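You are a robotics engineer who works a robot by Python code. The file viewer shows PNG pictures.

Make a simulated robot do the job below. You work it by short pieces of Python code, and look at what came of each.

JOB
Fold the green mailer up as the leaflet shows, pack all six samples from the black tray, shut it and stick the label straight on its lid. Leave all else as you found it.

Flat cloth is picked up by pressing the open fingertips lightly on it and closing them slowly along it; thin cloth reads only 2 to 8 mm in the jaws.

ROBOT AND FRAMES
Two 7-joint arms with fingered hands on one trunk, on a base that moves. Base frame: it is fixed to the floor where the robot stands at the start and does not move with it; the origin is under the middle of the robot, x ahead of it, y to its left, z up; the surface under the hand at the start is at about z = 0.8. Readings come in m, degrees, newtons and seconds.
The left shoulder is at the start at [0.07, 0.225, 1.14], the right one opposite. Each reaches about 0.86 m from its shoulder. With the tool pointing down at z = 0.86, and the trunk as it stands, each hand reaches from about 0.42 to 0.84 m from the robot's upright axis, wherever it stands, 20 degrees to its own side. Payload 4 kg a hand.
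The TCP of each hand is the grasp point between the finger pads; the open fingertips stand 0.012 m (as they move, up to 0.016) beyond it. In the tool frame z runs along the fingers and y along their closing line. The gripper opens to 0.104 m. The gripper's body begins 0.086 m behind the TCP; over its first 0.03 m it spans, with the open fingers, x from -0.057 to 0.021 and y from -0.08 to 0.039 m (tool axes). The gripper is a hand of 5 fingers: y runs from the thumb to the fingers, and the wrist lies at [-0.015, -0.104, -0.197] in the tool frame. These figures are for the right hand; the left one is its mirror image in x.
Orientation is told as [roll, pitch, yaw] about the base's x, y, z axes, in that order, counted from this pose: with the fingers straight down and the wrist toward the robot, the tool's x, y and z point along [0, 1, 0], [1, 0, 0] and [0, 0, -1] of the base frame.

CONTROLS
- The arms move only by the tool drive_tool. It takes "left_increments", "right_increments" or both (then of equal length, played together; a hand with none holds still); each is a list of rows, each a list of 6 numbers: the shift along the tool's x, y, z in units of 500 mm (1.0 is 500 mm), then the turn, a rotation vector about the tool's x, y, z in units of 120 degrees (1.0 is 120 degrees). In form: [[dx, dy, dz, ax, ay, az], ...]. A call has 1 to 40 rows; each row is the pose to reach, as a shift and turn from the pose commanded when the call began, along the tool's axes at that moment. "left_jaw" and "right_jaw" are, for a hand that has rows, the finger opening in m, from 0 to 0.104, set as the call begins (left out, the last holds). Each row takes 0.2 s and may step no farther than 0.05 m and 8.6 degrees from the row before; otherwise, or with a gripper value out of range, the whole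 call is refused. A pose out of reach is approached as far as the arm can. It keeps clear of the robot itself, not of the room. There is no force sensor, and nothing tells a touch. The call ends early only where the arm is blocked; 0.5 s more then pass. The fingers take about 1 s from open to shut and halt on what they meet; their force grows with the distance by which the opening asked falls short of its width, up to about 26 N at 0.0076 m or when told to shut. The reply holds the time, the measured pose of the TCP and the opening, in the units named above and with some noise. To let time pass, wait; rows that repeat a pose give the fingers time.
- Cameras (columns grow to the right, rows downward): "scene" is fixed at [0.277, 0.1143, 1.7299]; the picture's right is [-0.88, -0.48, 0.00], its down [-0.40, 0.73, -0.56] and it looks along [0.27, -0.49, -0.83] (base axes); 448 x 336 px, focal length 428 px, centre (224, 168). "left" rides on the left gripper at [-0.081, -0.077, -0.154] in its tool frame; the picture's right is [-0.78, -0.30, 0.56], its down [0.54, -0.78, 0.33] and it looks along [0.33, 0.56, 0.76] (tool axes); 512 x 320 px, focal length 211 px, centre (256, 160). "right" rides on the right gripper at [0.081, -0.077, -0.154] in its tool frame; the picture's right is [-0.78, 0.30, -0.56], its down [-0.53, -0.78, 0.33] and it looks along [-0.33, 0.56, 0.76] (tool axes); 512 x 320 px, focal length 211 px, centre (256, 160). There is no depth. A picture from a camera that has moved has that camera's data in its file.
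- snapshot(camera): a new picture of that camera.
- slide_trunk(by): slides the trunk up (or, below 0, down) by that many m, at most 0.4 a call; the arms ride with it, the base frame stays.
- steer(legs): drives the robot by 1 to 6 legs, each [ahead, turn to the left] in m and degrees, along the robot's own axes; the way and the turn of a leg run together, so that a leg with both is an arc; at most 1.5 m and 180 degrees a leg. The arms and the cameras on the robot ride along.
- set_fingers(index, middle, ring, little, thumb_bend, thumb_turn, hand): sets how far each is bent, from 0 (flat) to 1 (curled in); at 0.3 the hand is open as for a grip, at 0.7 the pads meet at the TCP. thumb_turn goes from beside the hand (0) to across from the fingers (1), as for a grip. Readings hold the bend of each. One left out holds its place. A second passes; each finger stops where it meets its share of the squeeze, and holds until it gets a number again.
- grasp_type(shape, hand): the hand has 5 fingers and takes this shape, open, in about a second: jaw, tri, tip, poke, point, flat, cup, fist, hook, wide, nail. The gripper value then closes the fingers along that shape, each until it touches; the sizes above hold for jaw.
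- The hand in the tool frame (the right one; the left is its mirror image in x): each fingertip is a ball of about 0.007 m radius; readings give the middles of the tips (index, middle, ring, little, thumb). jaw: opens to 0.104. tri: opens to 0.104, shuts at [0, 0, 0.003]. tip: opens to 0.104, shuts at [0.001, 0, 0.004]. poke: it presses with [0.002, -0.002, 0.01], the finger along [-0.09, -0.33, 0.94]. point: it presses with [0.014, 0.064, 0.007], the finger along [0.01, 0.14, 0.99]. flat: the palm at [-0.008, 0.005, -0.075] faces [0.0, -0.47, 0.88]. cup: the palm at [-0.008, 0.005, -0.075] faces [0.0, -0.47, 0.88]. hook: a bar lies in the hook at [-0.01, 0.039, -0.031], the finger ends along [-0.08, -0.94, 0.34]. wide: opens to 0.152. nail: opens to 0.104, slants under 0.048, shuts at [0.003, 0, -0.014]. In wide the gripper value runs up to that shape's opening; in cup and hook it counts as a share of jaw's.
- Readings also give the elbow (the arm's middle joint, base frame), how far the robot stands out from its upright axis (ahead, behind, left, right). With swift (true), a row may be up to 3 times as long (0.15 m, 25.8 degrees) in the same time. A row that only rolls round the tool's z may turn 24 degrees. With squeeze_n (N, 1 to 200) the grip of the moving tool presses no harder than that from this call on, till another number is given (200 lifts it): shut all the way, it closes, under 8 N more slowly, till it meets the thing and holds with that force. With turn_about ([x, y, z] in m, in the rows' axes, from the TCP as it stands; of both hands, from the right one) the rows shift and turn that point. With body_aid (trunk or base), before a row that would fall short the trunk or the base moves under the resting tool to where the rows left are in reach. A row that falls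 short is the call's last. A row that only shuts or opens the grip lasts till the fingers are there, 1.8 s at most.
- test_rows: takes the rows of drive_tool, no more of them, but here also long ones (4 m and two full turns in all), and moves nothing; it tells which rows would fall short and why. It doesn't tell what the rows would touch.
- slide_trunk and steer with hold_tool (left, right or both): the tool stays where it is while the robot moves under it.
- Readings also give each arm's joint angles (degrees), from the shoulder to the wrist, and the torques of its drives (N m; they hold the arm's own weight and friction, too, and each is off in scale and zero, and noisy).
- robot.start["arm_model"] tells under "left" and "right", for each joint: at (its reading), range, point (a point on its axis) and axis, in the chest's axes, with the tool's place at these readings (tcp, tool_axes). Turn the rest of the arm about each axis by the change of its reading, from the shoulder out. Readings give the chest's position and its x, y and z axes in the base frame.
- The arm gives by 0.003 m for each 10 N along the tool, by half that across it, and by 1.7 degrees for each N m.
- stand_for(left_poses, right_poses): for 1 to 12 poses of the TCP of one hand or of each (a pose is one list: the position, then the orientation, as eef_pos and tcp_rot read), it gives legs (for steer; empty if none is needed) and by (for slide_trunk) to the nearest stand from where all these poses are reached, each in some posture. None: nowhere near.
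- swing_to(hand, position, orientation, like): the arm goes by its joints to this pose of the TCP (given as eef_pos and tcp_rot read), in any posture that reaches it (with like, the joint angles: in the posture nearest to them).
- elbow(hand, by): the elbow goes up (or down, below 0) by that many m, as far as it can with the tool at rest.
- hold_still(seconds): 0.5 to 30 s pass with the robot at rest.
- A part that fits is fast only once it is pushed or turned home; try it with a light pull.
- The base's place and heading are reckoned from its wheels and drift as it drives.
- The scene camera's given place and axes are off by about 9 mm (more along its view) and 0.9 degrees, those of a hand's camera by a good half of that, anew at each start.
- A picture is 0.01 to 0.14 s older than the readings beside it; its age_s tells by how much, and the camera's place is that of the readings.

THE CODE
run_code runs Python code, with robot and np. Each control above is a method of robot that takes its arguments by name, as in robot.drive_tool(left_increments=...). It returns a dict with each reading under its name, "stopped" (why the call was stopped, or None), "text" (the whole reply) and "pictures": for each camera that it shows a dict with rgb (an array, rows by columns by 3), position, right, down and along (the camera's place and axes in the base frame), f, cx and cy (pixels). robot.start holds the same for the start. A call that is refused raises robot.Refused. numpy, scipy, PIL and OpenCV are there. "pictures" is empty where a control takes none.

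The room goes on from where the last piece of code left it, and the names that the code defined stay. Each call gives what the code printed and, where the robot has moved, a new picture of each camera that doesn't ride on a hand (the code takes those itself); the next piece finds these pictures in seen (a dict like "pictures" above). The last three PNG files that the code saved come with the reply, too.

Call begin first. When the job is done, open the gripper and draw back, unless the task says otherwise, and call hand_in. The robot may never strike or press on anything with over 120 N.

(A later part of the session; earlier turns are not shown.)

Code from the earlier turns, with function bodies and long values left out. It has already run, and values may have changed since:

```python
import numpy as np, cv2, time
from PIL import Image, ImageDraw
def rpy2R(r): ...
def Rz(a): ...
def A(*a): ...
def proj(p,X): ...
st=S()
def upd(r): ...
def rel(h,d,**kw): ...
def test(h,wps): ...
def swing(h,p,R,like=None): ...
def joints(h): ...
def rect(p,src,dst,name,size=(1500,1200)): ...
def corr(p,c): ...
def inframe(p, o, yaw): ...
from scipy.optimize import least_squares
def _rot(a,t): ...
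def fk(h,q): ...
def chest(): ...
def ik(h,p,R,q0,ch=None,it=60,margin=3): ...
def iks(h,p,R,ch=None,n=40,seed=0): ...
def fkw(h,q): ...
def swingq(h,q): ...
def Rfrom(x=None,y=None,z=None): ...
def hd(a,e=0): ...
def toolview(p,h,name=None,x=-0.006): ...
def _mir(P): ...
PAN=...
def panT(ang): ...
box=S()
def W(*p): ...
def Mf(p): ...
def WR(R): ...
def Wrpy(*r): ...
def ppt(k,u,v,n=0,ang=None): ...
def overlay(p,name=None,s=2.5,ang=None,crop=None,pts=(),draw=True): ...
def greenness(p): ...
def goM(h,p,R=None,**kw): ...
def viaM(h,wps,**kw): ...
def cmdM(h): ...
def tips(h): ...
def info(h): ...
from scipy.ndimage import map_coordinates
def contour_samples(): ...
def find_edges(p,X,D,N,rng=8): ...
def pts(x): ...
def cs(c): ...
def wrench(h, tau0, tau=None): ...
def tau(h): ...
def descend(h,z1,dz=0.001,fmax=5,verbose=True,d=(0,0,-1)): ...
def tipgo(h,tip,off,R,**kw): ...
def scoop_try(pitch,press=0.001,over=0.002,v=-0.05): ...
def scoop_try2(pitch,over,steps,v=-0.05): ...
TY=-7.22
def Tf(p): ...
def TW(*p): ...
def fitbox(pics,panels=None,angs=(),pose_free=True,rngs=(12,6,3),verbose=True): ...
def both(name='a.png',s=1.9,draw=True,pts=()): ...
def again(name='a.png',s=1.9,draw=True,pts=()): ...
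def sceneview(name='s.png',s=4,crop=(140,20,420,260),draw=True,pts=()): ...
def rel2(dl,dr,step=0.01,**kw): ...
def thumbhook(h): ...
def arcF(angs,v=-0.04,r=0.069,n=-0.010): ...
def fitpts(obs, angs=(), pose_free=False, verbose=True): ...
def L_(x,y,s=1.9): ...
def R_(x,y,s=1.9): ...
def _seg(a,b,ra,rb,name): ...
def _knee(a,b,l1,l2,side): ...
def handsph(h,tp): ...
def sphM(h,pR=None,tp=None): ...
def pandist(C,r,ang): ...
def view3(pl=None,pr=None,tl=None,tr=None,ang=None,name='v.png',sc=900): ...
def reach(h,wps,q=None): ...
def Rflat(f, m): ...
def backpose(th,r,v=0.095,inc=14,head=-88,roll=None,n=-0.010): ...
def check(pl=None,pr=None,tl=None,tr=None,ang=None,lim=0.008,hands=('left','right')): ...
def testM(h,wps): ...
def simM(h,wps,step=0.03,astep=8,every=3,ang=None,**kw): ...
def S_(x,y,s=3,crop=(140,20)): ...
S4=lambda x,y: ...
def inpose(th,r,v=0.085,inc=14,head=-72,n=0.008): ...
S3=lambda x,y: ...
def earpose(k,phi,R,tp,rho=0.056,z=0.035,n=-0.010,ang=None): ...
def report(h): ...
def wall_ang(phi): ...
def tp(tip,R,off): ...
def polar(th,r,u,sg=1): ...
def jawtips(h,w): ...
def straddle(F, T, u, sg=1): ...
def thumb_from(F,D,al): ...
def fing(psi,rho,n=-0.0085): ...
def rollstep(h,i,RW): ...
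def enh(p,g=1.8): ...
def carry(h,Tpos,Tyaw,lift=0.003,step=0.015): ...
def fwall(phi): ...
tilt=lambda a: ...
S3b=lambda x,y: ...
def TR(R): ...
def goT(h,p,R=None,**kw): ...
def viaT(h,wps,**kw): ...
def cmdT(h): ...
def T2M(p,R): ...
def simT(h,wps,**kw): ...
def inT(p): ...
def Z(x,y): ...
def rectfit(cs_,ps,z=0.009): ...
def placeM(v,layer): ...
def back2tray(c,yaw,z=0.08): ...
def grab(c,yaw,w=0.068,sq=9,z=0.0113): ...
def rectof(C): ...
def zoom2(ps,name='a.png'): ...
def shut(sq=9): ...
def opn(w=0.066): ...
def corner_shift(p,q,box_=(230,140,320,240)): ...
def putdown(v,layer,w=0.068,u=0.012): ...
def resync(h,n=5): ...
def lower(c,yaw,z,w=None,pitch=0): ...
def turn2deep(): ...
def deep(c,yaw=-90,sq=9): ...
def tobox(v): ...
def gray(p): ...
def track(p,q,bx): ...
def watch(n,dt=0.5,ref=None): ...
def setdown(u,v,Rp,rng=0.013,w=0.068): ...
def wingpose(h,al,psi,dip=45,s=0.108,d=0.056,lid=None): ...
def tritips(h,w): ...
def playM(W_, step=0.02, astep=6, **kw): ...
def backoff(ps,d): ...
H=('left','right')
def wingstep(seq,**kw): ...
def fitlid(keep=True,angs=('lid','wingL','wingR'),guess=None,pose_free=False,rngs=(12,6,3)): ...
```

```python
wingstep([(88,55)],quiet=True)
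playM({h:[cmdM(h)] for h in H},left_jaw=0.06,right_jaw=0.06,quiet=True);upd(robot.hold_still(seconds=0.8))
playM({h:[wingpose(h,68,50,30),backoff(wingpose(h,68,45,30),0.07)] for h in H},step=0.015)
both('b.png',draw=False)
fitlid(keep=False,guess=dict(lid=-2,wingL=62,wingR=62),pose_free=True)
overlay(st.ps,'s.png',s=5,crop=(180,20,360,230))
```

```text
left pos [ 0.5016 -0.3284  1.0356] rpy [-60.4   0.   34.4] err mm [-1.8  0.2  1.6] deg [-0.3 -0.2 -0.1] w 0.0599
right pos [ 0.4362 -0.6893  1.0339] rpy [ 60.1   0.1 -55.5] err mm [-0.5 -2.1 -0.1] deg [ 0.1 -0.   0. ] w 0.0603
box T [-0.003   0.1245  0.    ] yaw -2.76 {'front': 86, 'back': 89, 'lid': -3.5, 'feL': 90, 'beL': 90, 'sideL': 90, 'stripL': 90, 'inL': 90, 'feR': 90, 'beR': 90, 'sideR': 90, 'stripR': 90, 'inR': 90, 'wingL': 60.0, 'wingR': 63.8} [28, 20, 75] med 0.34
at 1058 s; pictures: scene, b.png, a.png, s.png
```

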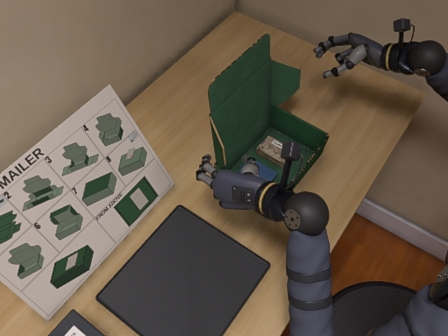

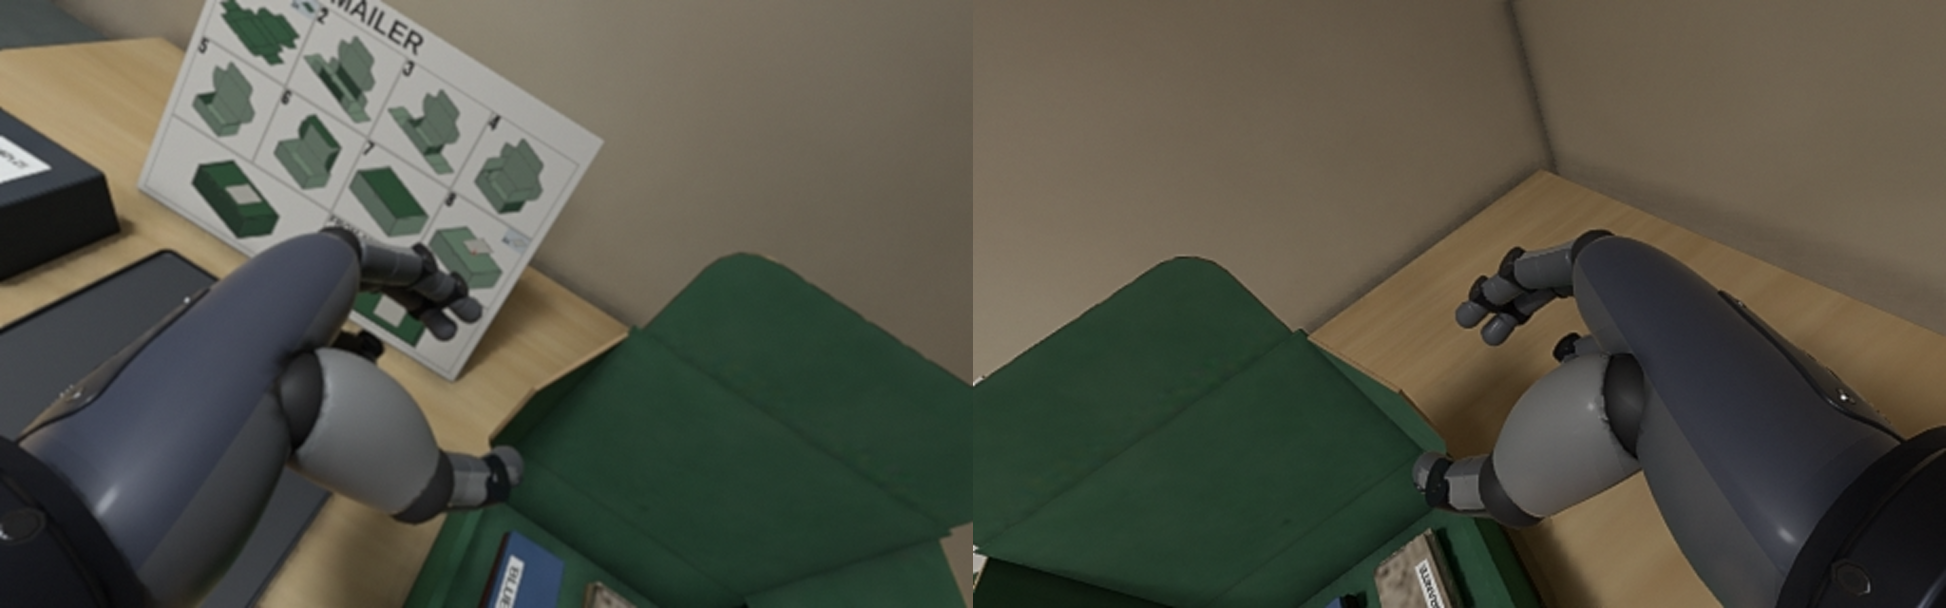

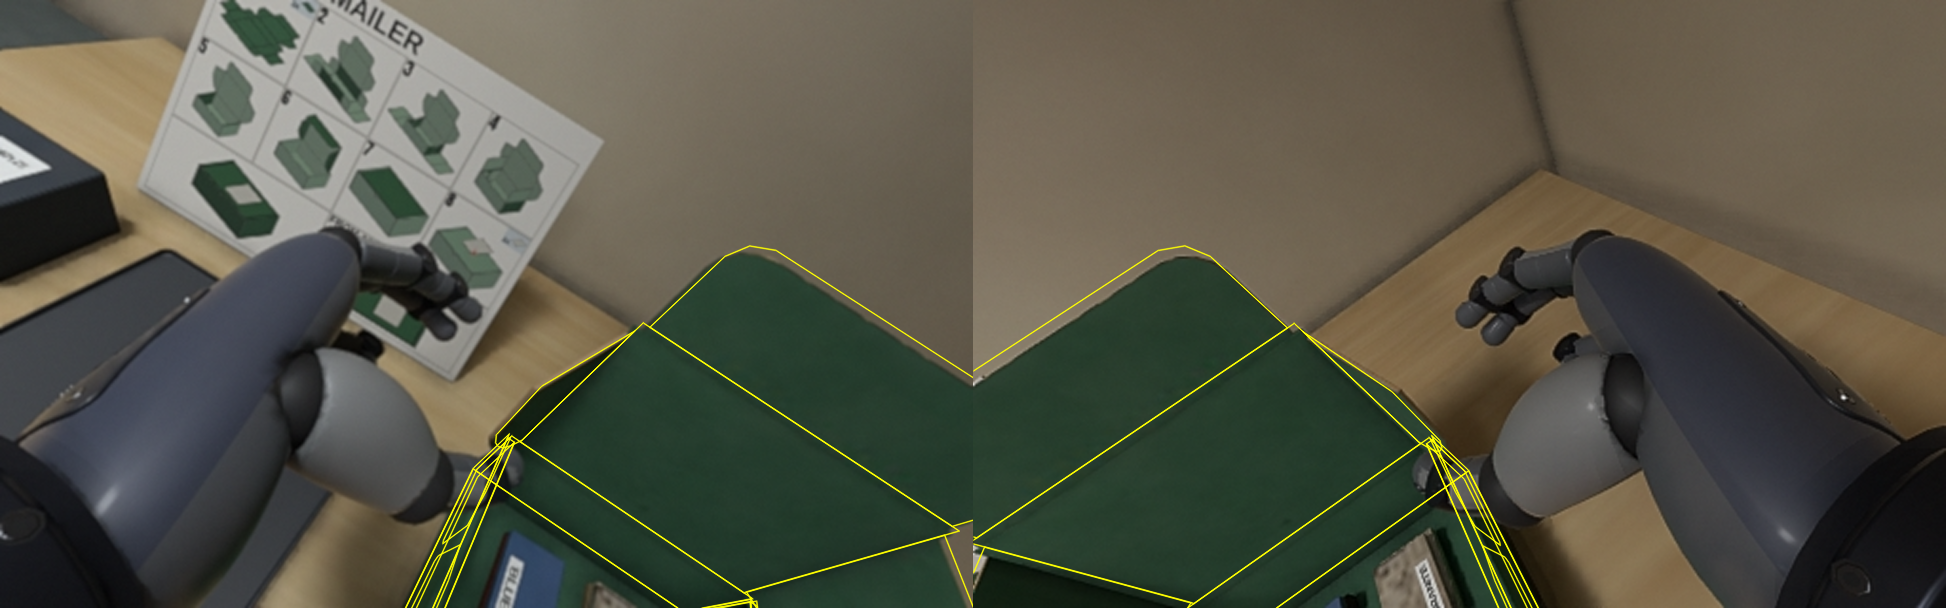

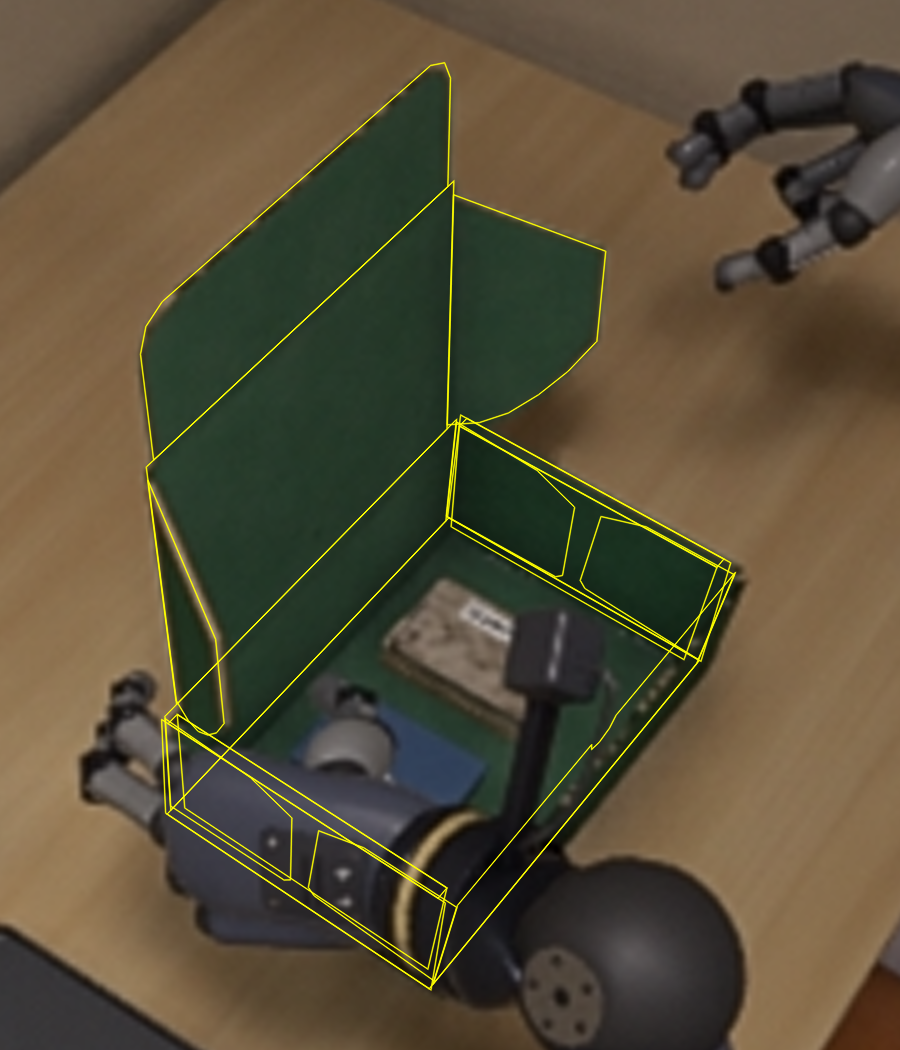

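```python
def tuckpose(be,ph,v=0.0,rho=0.057,lid=None):
    a=dict(box.ang,tuck=be)
    if lid is not None: a['lid']=lid
    X=ppt('tuck',0.326+rho,v,-0.0015,a);R=rpy2R([0,-ph,0])
    return X-0.0035*R[:,2],R
obsL=(A(-0.05,0.27,0.17),rpy2R([-25,-10,-60]))
simM('left',[(A(-0.03,0.24,0.23),rpy2R([-50,0,0])),obsL],every=4)
TS=[(0,18),(20,34),(45,50),(75,66),(105,80)]
wps=[(A(-0.02,-0.15,0.33),rpy2R([25,-10,-15])),(backoff(tuckpose(0,18),0.06)[0]+A(-0.0,-0.02,0),tuckpose(0,18)[1]),backoff(tuckpose(0,18),0.06)]+[tuckpose(*t) for t in TS]
simM('right',wps,every=3,lim=-1)
print(testM('right',wps))
for t in TS: print(t,check(pl=obsL,pr=tuckpose(*t),tr=tritips('right',0.003),ang=dict(box.ang,tuck=t[0]),lim=0.005))
```

```text
0 [  6.  37.  -2. 137.  19. -71.  95.]  [-0.37  0.57  0.13] LR 307(tT,t1)
4 [ -2.  61.   9. 123.  73. -50.  59.]  [-0.38  0.67  0.24] LR 360(tT,t1)
8 [  8.  62.   2. 107. 103. -61.   9.]  [-0.35  0.67  0.24] LR 367(iT,tT)
12 [ 23.  57.  -8.  94. 108. -81. -24.]  [-0.31  0.64  0.23] LR 371(iT,tT)
13 [ 26.  56. -11.  92. 107. -86. -31.]  [-0.3   0.64  0.23] LR 371(m1,tT)
0 [ 29.  31. -24. 127.  18. -75.  93.]  [-0.41 -0.24  0.15] LR 291(t1,t1)
3 [ 48.  33. -30. 124.  34. -88.  77.]  [-0.35 -0.26  0.22] LR 289(t1,tT)
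6 [ 64.  27. -39. 115.  39. -96.  64.]  [-0.29 -0.24  0.28] LR 249(cam,cam)
9 [ 75.  15. -50. 100.  32. -95.  57.]  [-0.24 -0.18  0.32] LR 174(cam,cam)
12 [ 82.   4. -57.  85.  28. -92.  52.]  [-0.21 -0.12  0.36] LR 124(cam,cam)
15 [ 74.   7. -63.  92.  17. -84.  58.]  [-0.23 -0.14  0.31] LR 87(cam,cam)
18 [ 65.  14. -74. 107. -15. -80.  73.]  [-0.26 -0.17  0.26] LR 72(cam,cam)
21 [ 55.  16. -85. 103. -54. -77.  93.]  [-0.29 -0.17  0.21] LR 81(t1,cam)
22 [ 53.  15. -88.  97. -65. -78. 101.]  [-0.29 -0.17  0.2 ] LR 90(t1,cam)
every row is in reach
(0, 18) LR 218(palm,cam) | r-tuck:i2-2,iT+0,mT+0,tT+0
(20, 34) LR 198(i1,cam) | r-tuck:i2-1,iT+0,mT+0,tT+1
(45, 50) LR 184(i1,cam) | r-tuck:iT+0,mT+0,i2+1,tT+1
(75, 66) LR 164(i2,cam) | r-tuck:iT+0,mT+0,tT+1,i2+2
(105, 80) LR 145(iT,cam) | r-tuck:iT-1,mT-1,tT+0,t2+1
at 1058 s; pictures: scene
```

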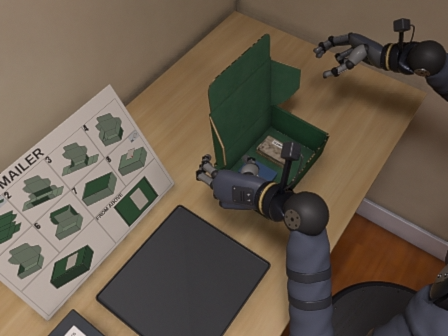

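```python
viaM('left',[(A(-0.03,0.24,0.23),rpy2R([-50,0,0])),obsL],step=0.03,astep=8)
viaM('right',wps[:3],step=0.03,astep=8,jaw=0.045)
both('a.png',draw=False);sceneview('s.png',s=5,crop=(180,20,360,230),draw=False)
```

```text
left pos [ 0.4729 -0.2341  0.9749] rpy [-24.8 -10.2 -70.2] err mm [-1.3  2.9  0.5] deg [-0.1 -0.3 -0.2] w 0.0599
right pos [ 0.5578 -0.5283  1.1665] rpy [  0.  -18.   -9.7] err mm [-0.1 -2.4  1.5] deg [-0.  -0.   0.3] w 0.0444
at 1065 s; pictures: scene, a.png, s.png
```

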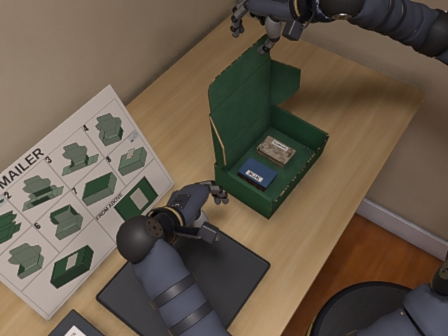

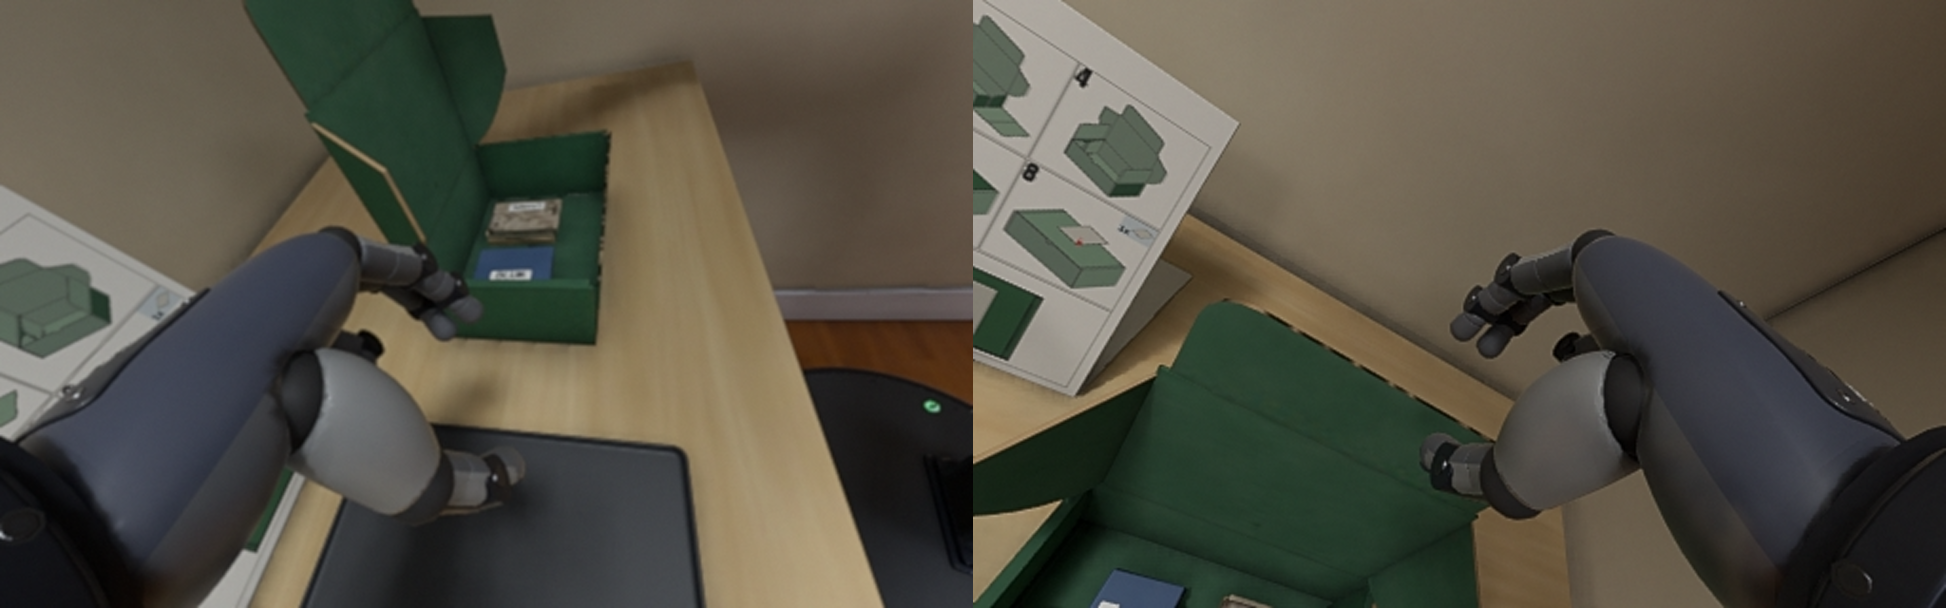

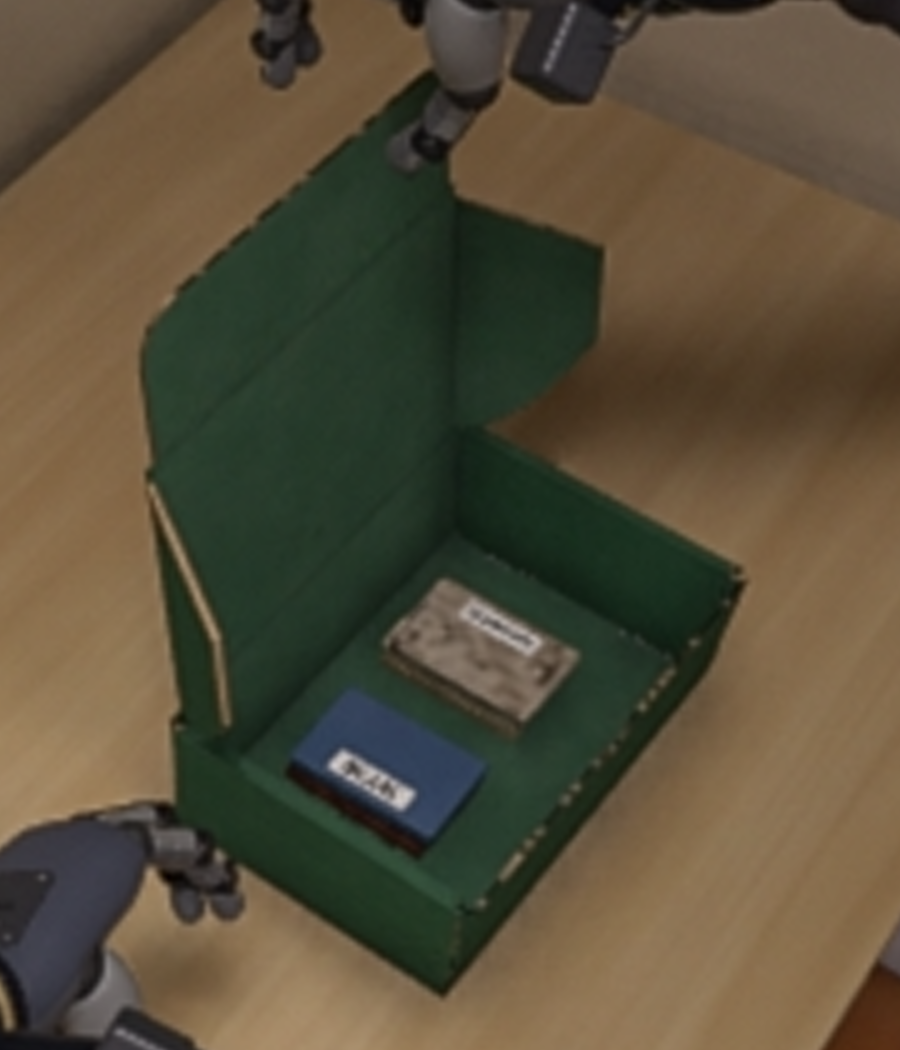

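```python
src='''
def _edgesamples():
    out=[]
    for k,(par,pt,ax,poly) in PAN.items():
        if k[:2] in ('fe','be'): continue
        P=np.array(poly,float)
        for a,b in zip(P,np.roll(P,-1,0)):
            L=np.linalg.norm(b-a)
            if L<0.012: continue
            for t in np.arange(0.004,L-0.003,0.006): out.append((k,a+(b-a)*t/L,(b-a)/L))
    return out
ES=_edgesamples();ESk=np.array([e[0] for e in ES]);ESp=np.array([[*e[1],0] for e in ES]);ESd=np.array([[*e[2],0] for e in ES])
def _geo(x,angs,side):
    ang=dict(box.ang);ang.update(dict(zip(angs,x[3:])));T=panT(ang);Rm=Rz(x[2]);o=A(x[0],x[1],box.o[2])
    X=np.zeros_like(ESp);D=X.copy();polys={}
    for k,(R,t) in T.items():
        I=ESk==k;n=A(0,0,side.get(k,0))
        X[I]=((ESp[I]+n)@R.T+t)@Rm.T+o;D[I]=ESd[I]@R.T@Rm.T
        polys[k]=((np.array([[u,v,0] for u,v in PAN[k][3]])+n)@R.T+t)@Rm.T+o,Rm@R[:,2]
    return X,D,polys
def fitsil(pics,angs=(),rngs=(10,5,3),verbose=True,wp=1):
    x=np.r_[box.o[:2],box.yaw,[box.ang.get(k,0) for k in angs]];xi=x.copy()
    for rg in rngs:
        E=[]
        for p in pics:
            _,_,polys=_geo(x,angs,{})
            side={k:(0 if (p['position']-P[0])@n>0 else -0.003) for k,(P,n) in polys.items()}
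            X,D,polys=_geo(x,angs,side);Hh,Ww=np.asarray(p['rgb']).shape[:2];m=np.zeros((Hh*3,Ww*3),np.uint8)
            for k,(P,n) in polys.items():
                if ((P-p['position'])@p['along']).min()>0.02: cv2.fillPoly(m,[np.int32(np.clip(proj(p,P),-3000,3000)*3)],1)
            uv=proj(p,X);d=proj(p,X+D*0.001)-uv;d/=np.linalg.norm(d,axis=1)[:,None];n=np.stack([d[:,1],-d[:,0]],1)
            at=lambda q:m[np.clip(np.int32(q[:,1]*3),0,Hh*3-1),np.clip(np.int32(q[:,0]*3),0,Ww*3-1)]
            a=at(uv+n*0.8)+at(uv+n*3);b=at(uv-n*0.8)+at(uv-n*3);ok=((a==0)&(b==2))|((a==2)&(b==0));n[a==2]*=-1
            ok&=((X-p['position'])@p['along']>0.05)&(uv[:,0]>rg+3)&(uv[:,0]<Ww-rg-3)&(uv[:,1]>rg+3)&(uv[:,1]<Hh-rg-3)
            f=np.asarray(p['rgb']).astype(np.float32);g=greenness(p);ts=np.arange(-rg-3,rg+3.01,0.25);I=[];U=[]
            for i in np.where(ok)[0]:
                Q=uv[i]+ts[:,None]*n[i]-0.5
                gg=map_coordinates(g,[Q[:,1],Q[:,0]],order=1);rr=map_coordinates(f[...,0],[Q[:,1],Q[:,0]],order=1)
                sc=gg[:-20]-gg[20:];j=int(np.argmax(sc))
                if gg[j]<0.08 or gg[j+20]>-0.04 or rr[j+20]<rr[j]+25: continue
                seg=rr[j:j+21];mid=(seg[0]+seg[-1])/2;k=int(np.argmax(seg>mid))
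                if k==0: continue
                I.append(i);U.append(uv[i]+(ts[j+k-1]+0.25*(mid-seg[k-1])/(seg[k]-seg[k-1]))*n[i])
            if I: E.append((p,side,np.array(I),np.array(U),n[I]))
        def res(x): return np.r_[np.concatenate([((proj(p,_geo(x,angs,s)[0][I])-U)*N).sum(1) for p,s,I,U,N in E]),(x[:2]-xi[:2])/0.02*wp,(x[2]-xi[2])/5*wp,(x[3:]-xi[3:])/20]
        s=least_squares(res,x,loss='soft_l1',f_scale=0.7,x_scale=np.r_[0.001,0.001,0.3,np.ones(len(angs))]);x=s.x
    box.o=A(x[0],x[1],box.o[2]);box.yaw=x[2];box.ang.update({k:round(float(a),1) for k,a in zip(angs,x[3:])})
    if verbose: print('box T',Tf(box.o)[:2],'yaw',round(box.yaw-TY,2),{k:box.ang[k] for k in angs},[len(e[2]) for e in E],'med',np.round(np.median(np.abs(s.fun)),2))
'''
open('lib15.py','w').write(src);exec(src)
box.ang['tuck']=0
fitsil([st.pl,st.pr,st.ps],('front','back','lid','tuck','wingL','wingR'))
again('a.png');overlay(st.ps,'s.png',s=5,crop=(180,20,360,230))
```

```text
box T [-0.0078  0.1253] yaw -1.76 {'front': 87.0, 'back': 88.1, 'lid': -2.7, 'tuck': -1.1, 'wingL': 59.8, 'wingR': 61.0} [126, 74, 214] med 0.6
at 1065 s; pictures: a.png, s.png
```

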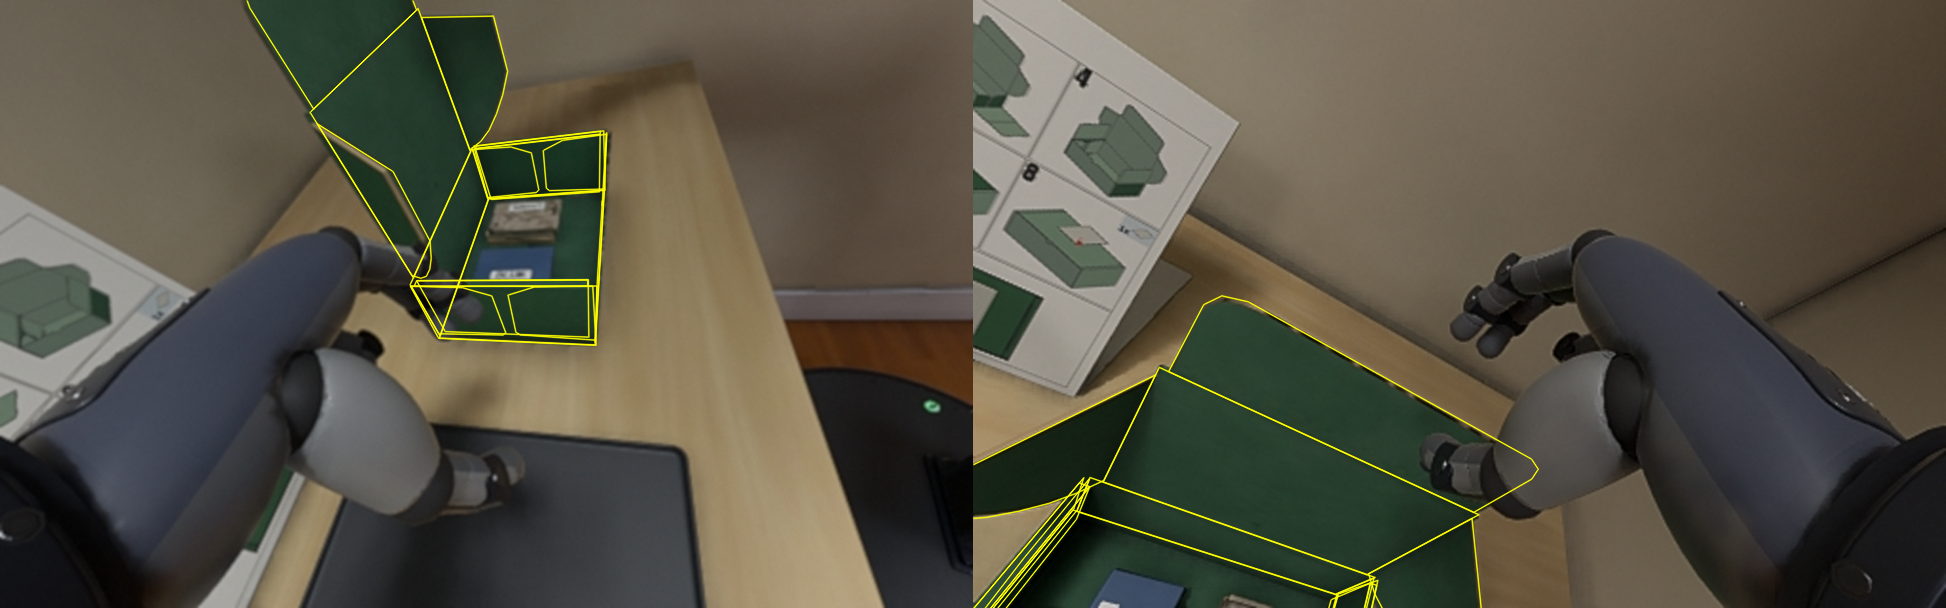

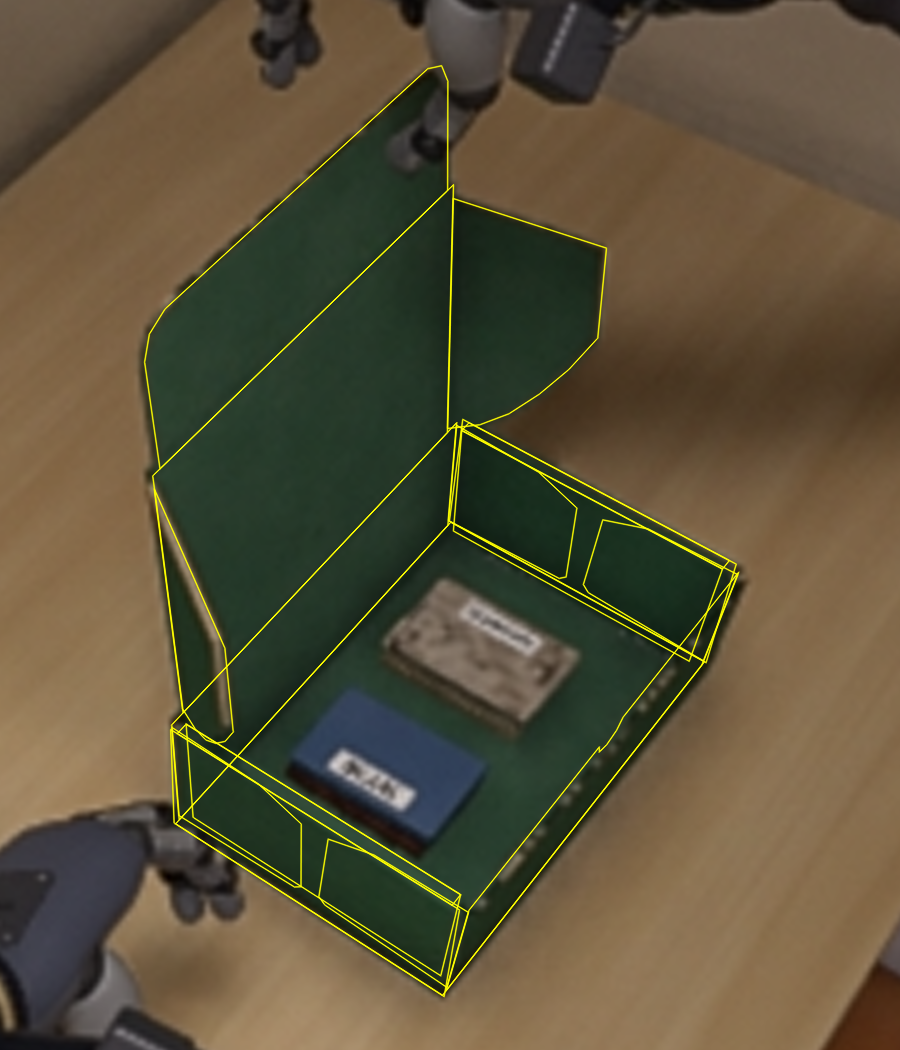

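```python
box.ang.update(front=83,tuck=0)
def tuckstep(seq,**kw):
    ok=viaM('right',[tuckpose(*t) for t in seq],step=0.008,astep=4,**kw);box.ang['tuck']=seq[-1][0];return ok
viaM('right',[backoff(tuckpose(0,12),0.04),tuckpose(0,12)],step=0.015,quiet=True)
goM('right',*tuckpose(0,12),jaw=0.0,squeeze_n=16);upd(robot.hold_still(seconds=0.6))
tuckstep([(4,24),(12,32),(22,38)]);both('b.png')
tuckstep([(34,45),(46,52)]);both('a.png')
```

```text
right pos [ 0.5738 -0.5286  1.1085] rpy [  0.3 -11.8  -9.2] err mm [ 0.1 -2.3  0.5] deg [ 0.3  0.2 -0.2] w 0.0
right pos [ 0.549  -0.5225  1.1067] rpy [  0.2 -37.7  -9. ] err mm [-1.9  0.2  1.3] deg [0.2 0.3 0.1] w 0.0
right pos [ 0.5266 -0.5188  1.0984] rpy [  0.2 -52.1  -8.9] err mm [-3.   0.6  4.7] deg [ 0.1 -0.1  0.2] w 0.0
at 1072 s; pictures: scene, b.png, a.png
```

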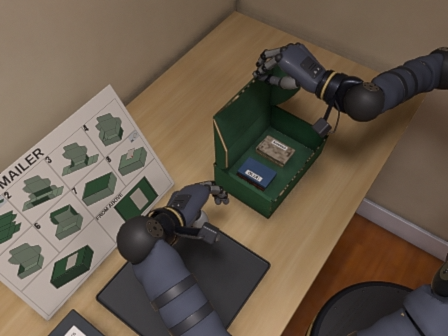

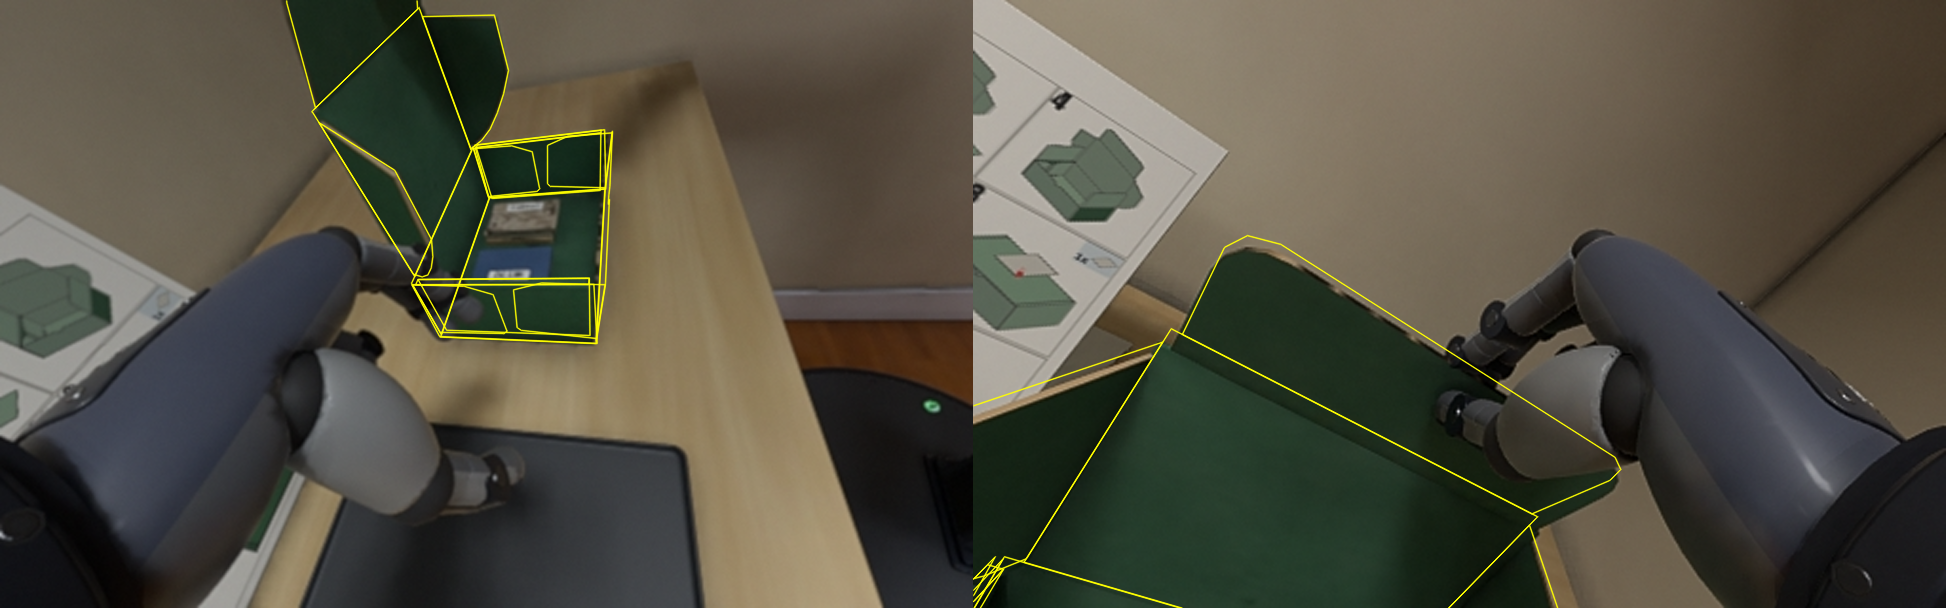

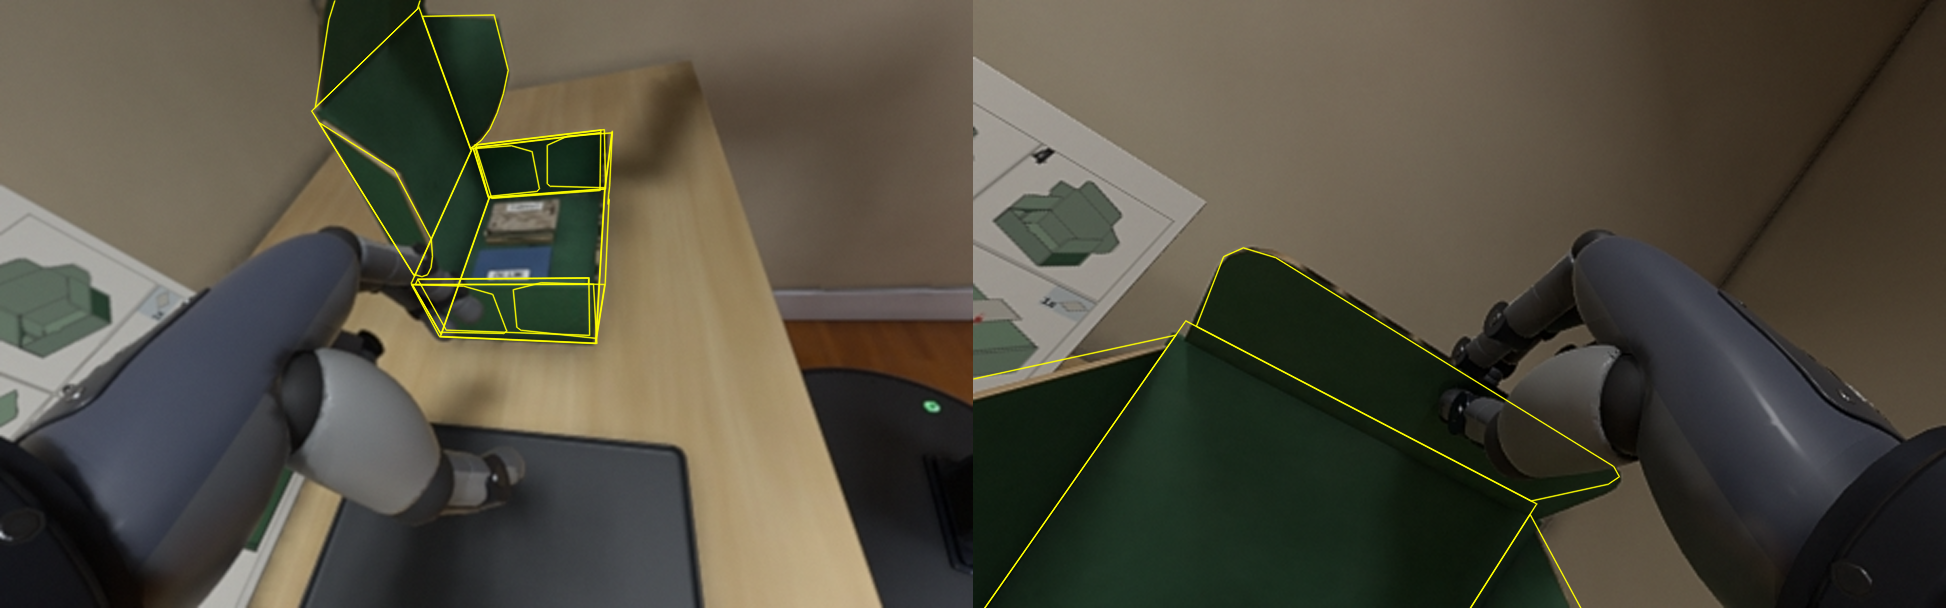

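```python
tuckstep([(60,60),(75,68)]);both('b.png')
tuckstep([(90,77),(106,86)]);both('a.png')
def fitall(angs,keep=False,guess=None,pics=None,**kw):
    sv=(dict(box.ang),box.o.copy(),box.yaw);st.ps=cs('scene')
    if guess: box.ang.update(guess)
    fitsil(pics or [st.pl,st.pr,st.ps],angs,**kw);again('a.png');overlay(st.ps,'s.png',s=5,crop=(180,20,360,230))
    if keep: box.ang,box.o,box.yaw=sv
fitall(('lid','tuck'),keep=True,guess=dict(tuck=100))
```

```text
right pos [ 0.511  -0.5171  1.0746] rpy [  0.5 -68.4  -9.2] err mm [-1.7 -0.4  4.9] deg [ 0.1 -0.4  0.2] w 0.0
right pos [ 0.5078 -0.5164  1.0413] rpy [  5.2 -86.2 -13.8] err mm [-1.7 -0.2  3. ] deg [ 0.3 -0.3  0.4] w 0.0
box T [-0.0033  0.1231] yaw -1.59 {'lid': -2.1, 'tuck': 102.2} [130, 43, 183] med 0.69
at 1075 s; pictures: scene, b.png, a.png, s.png
```

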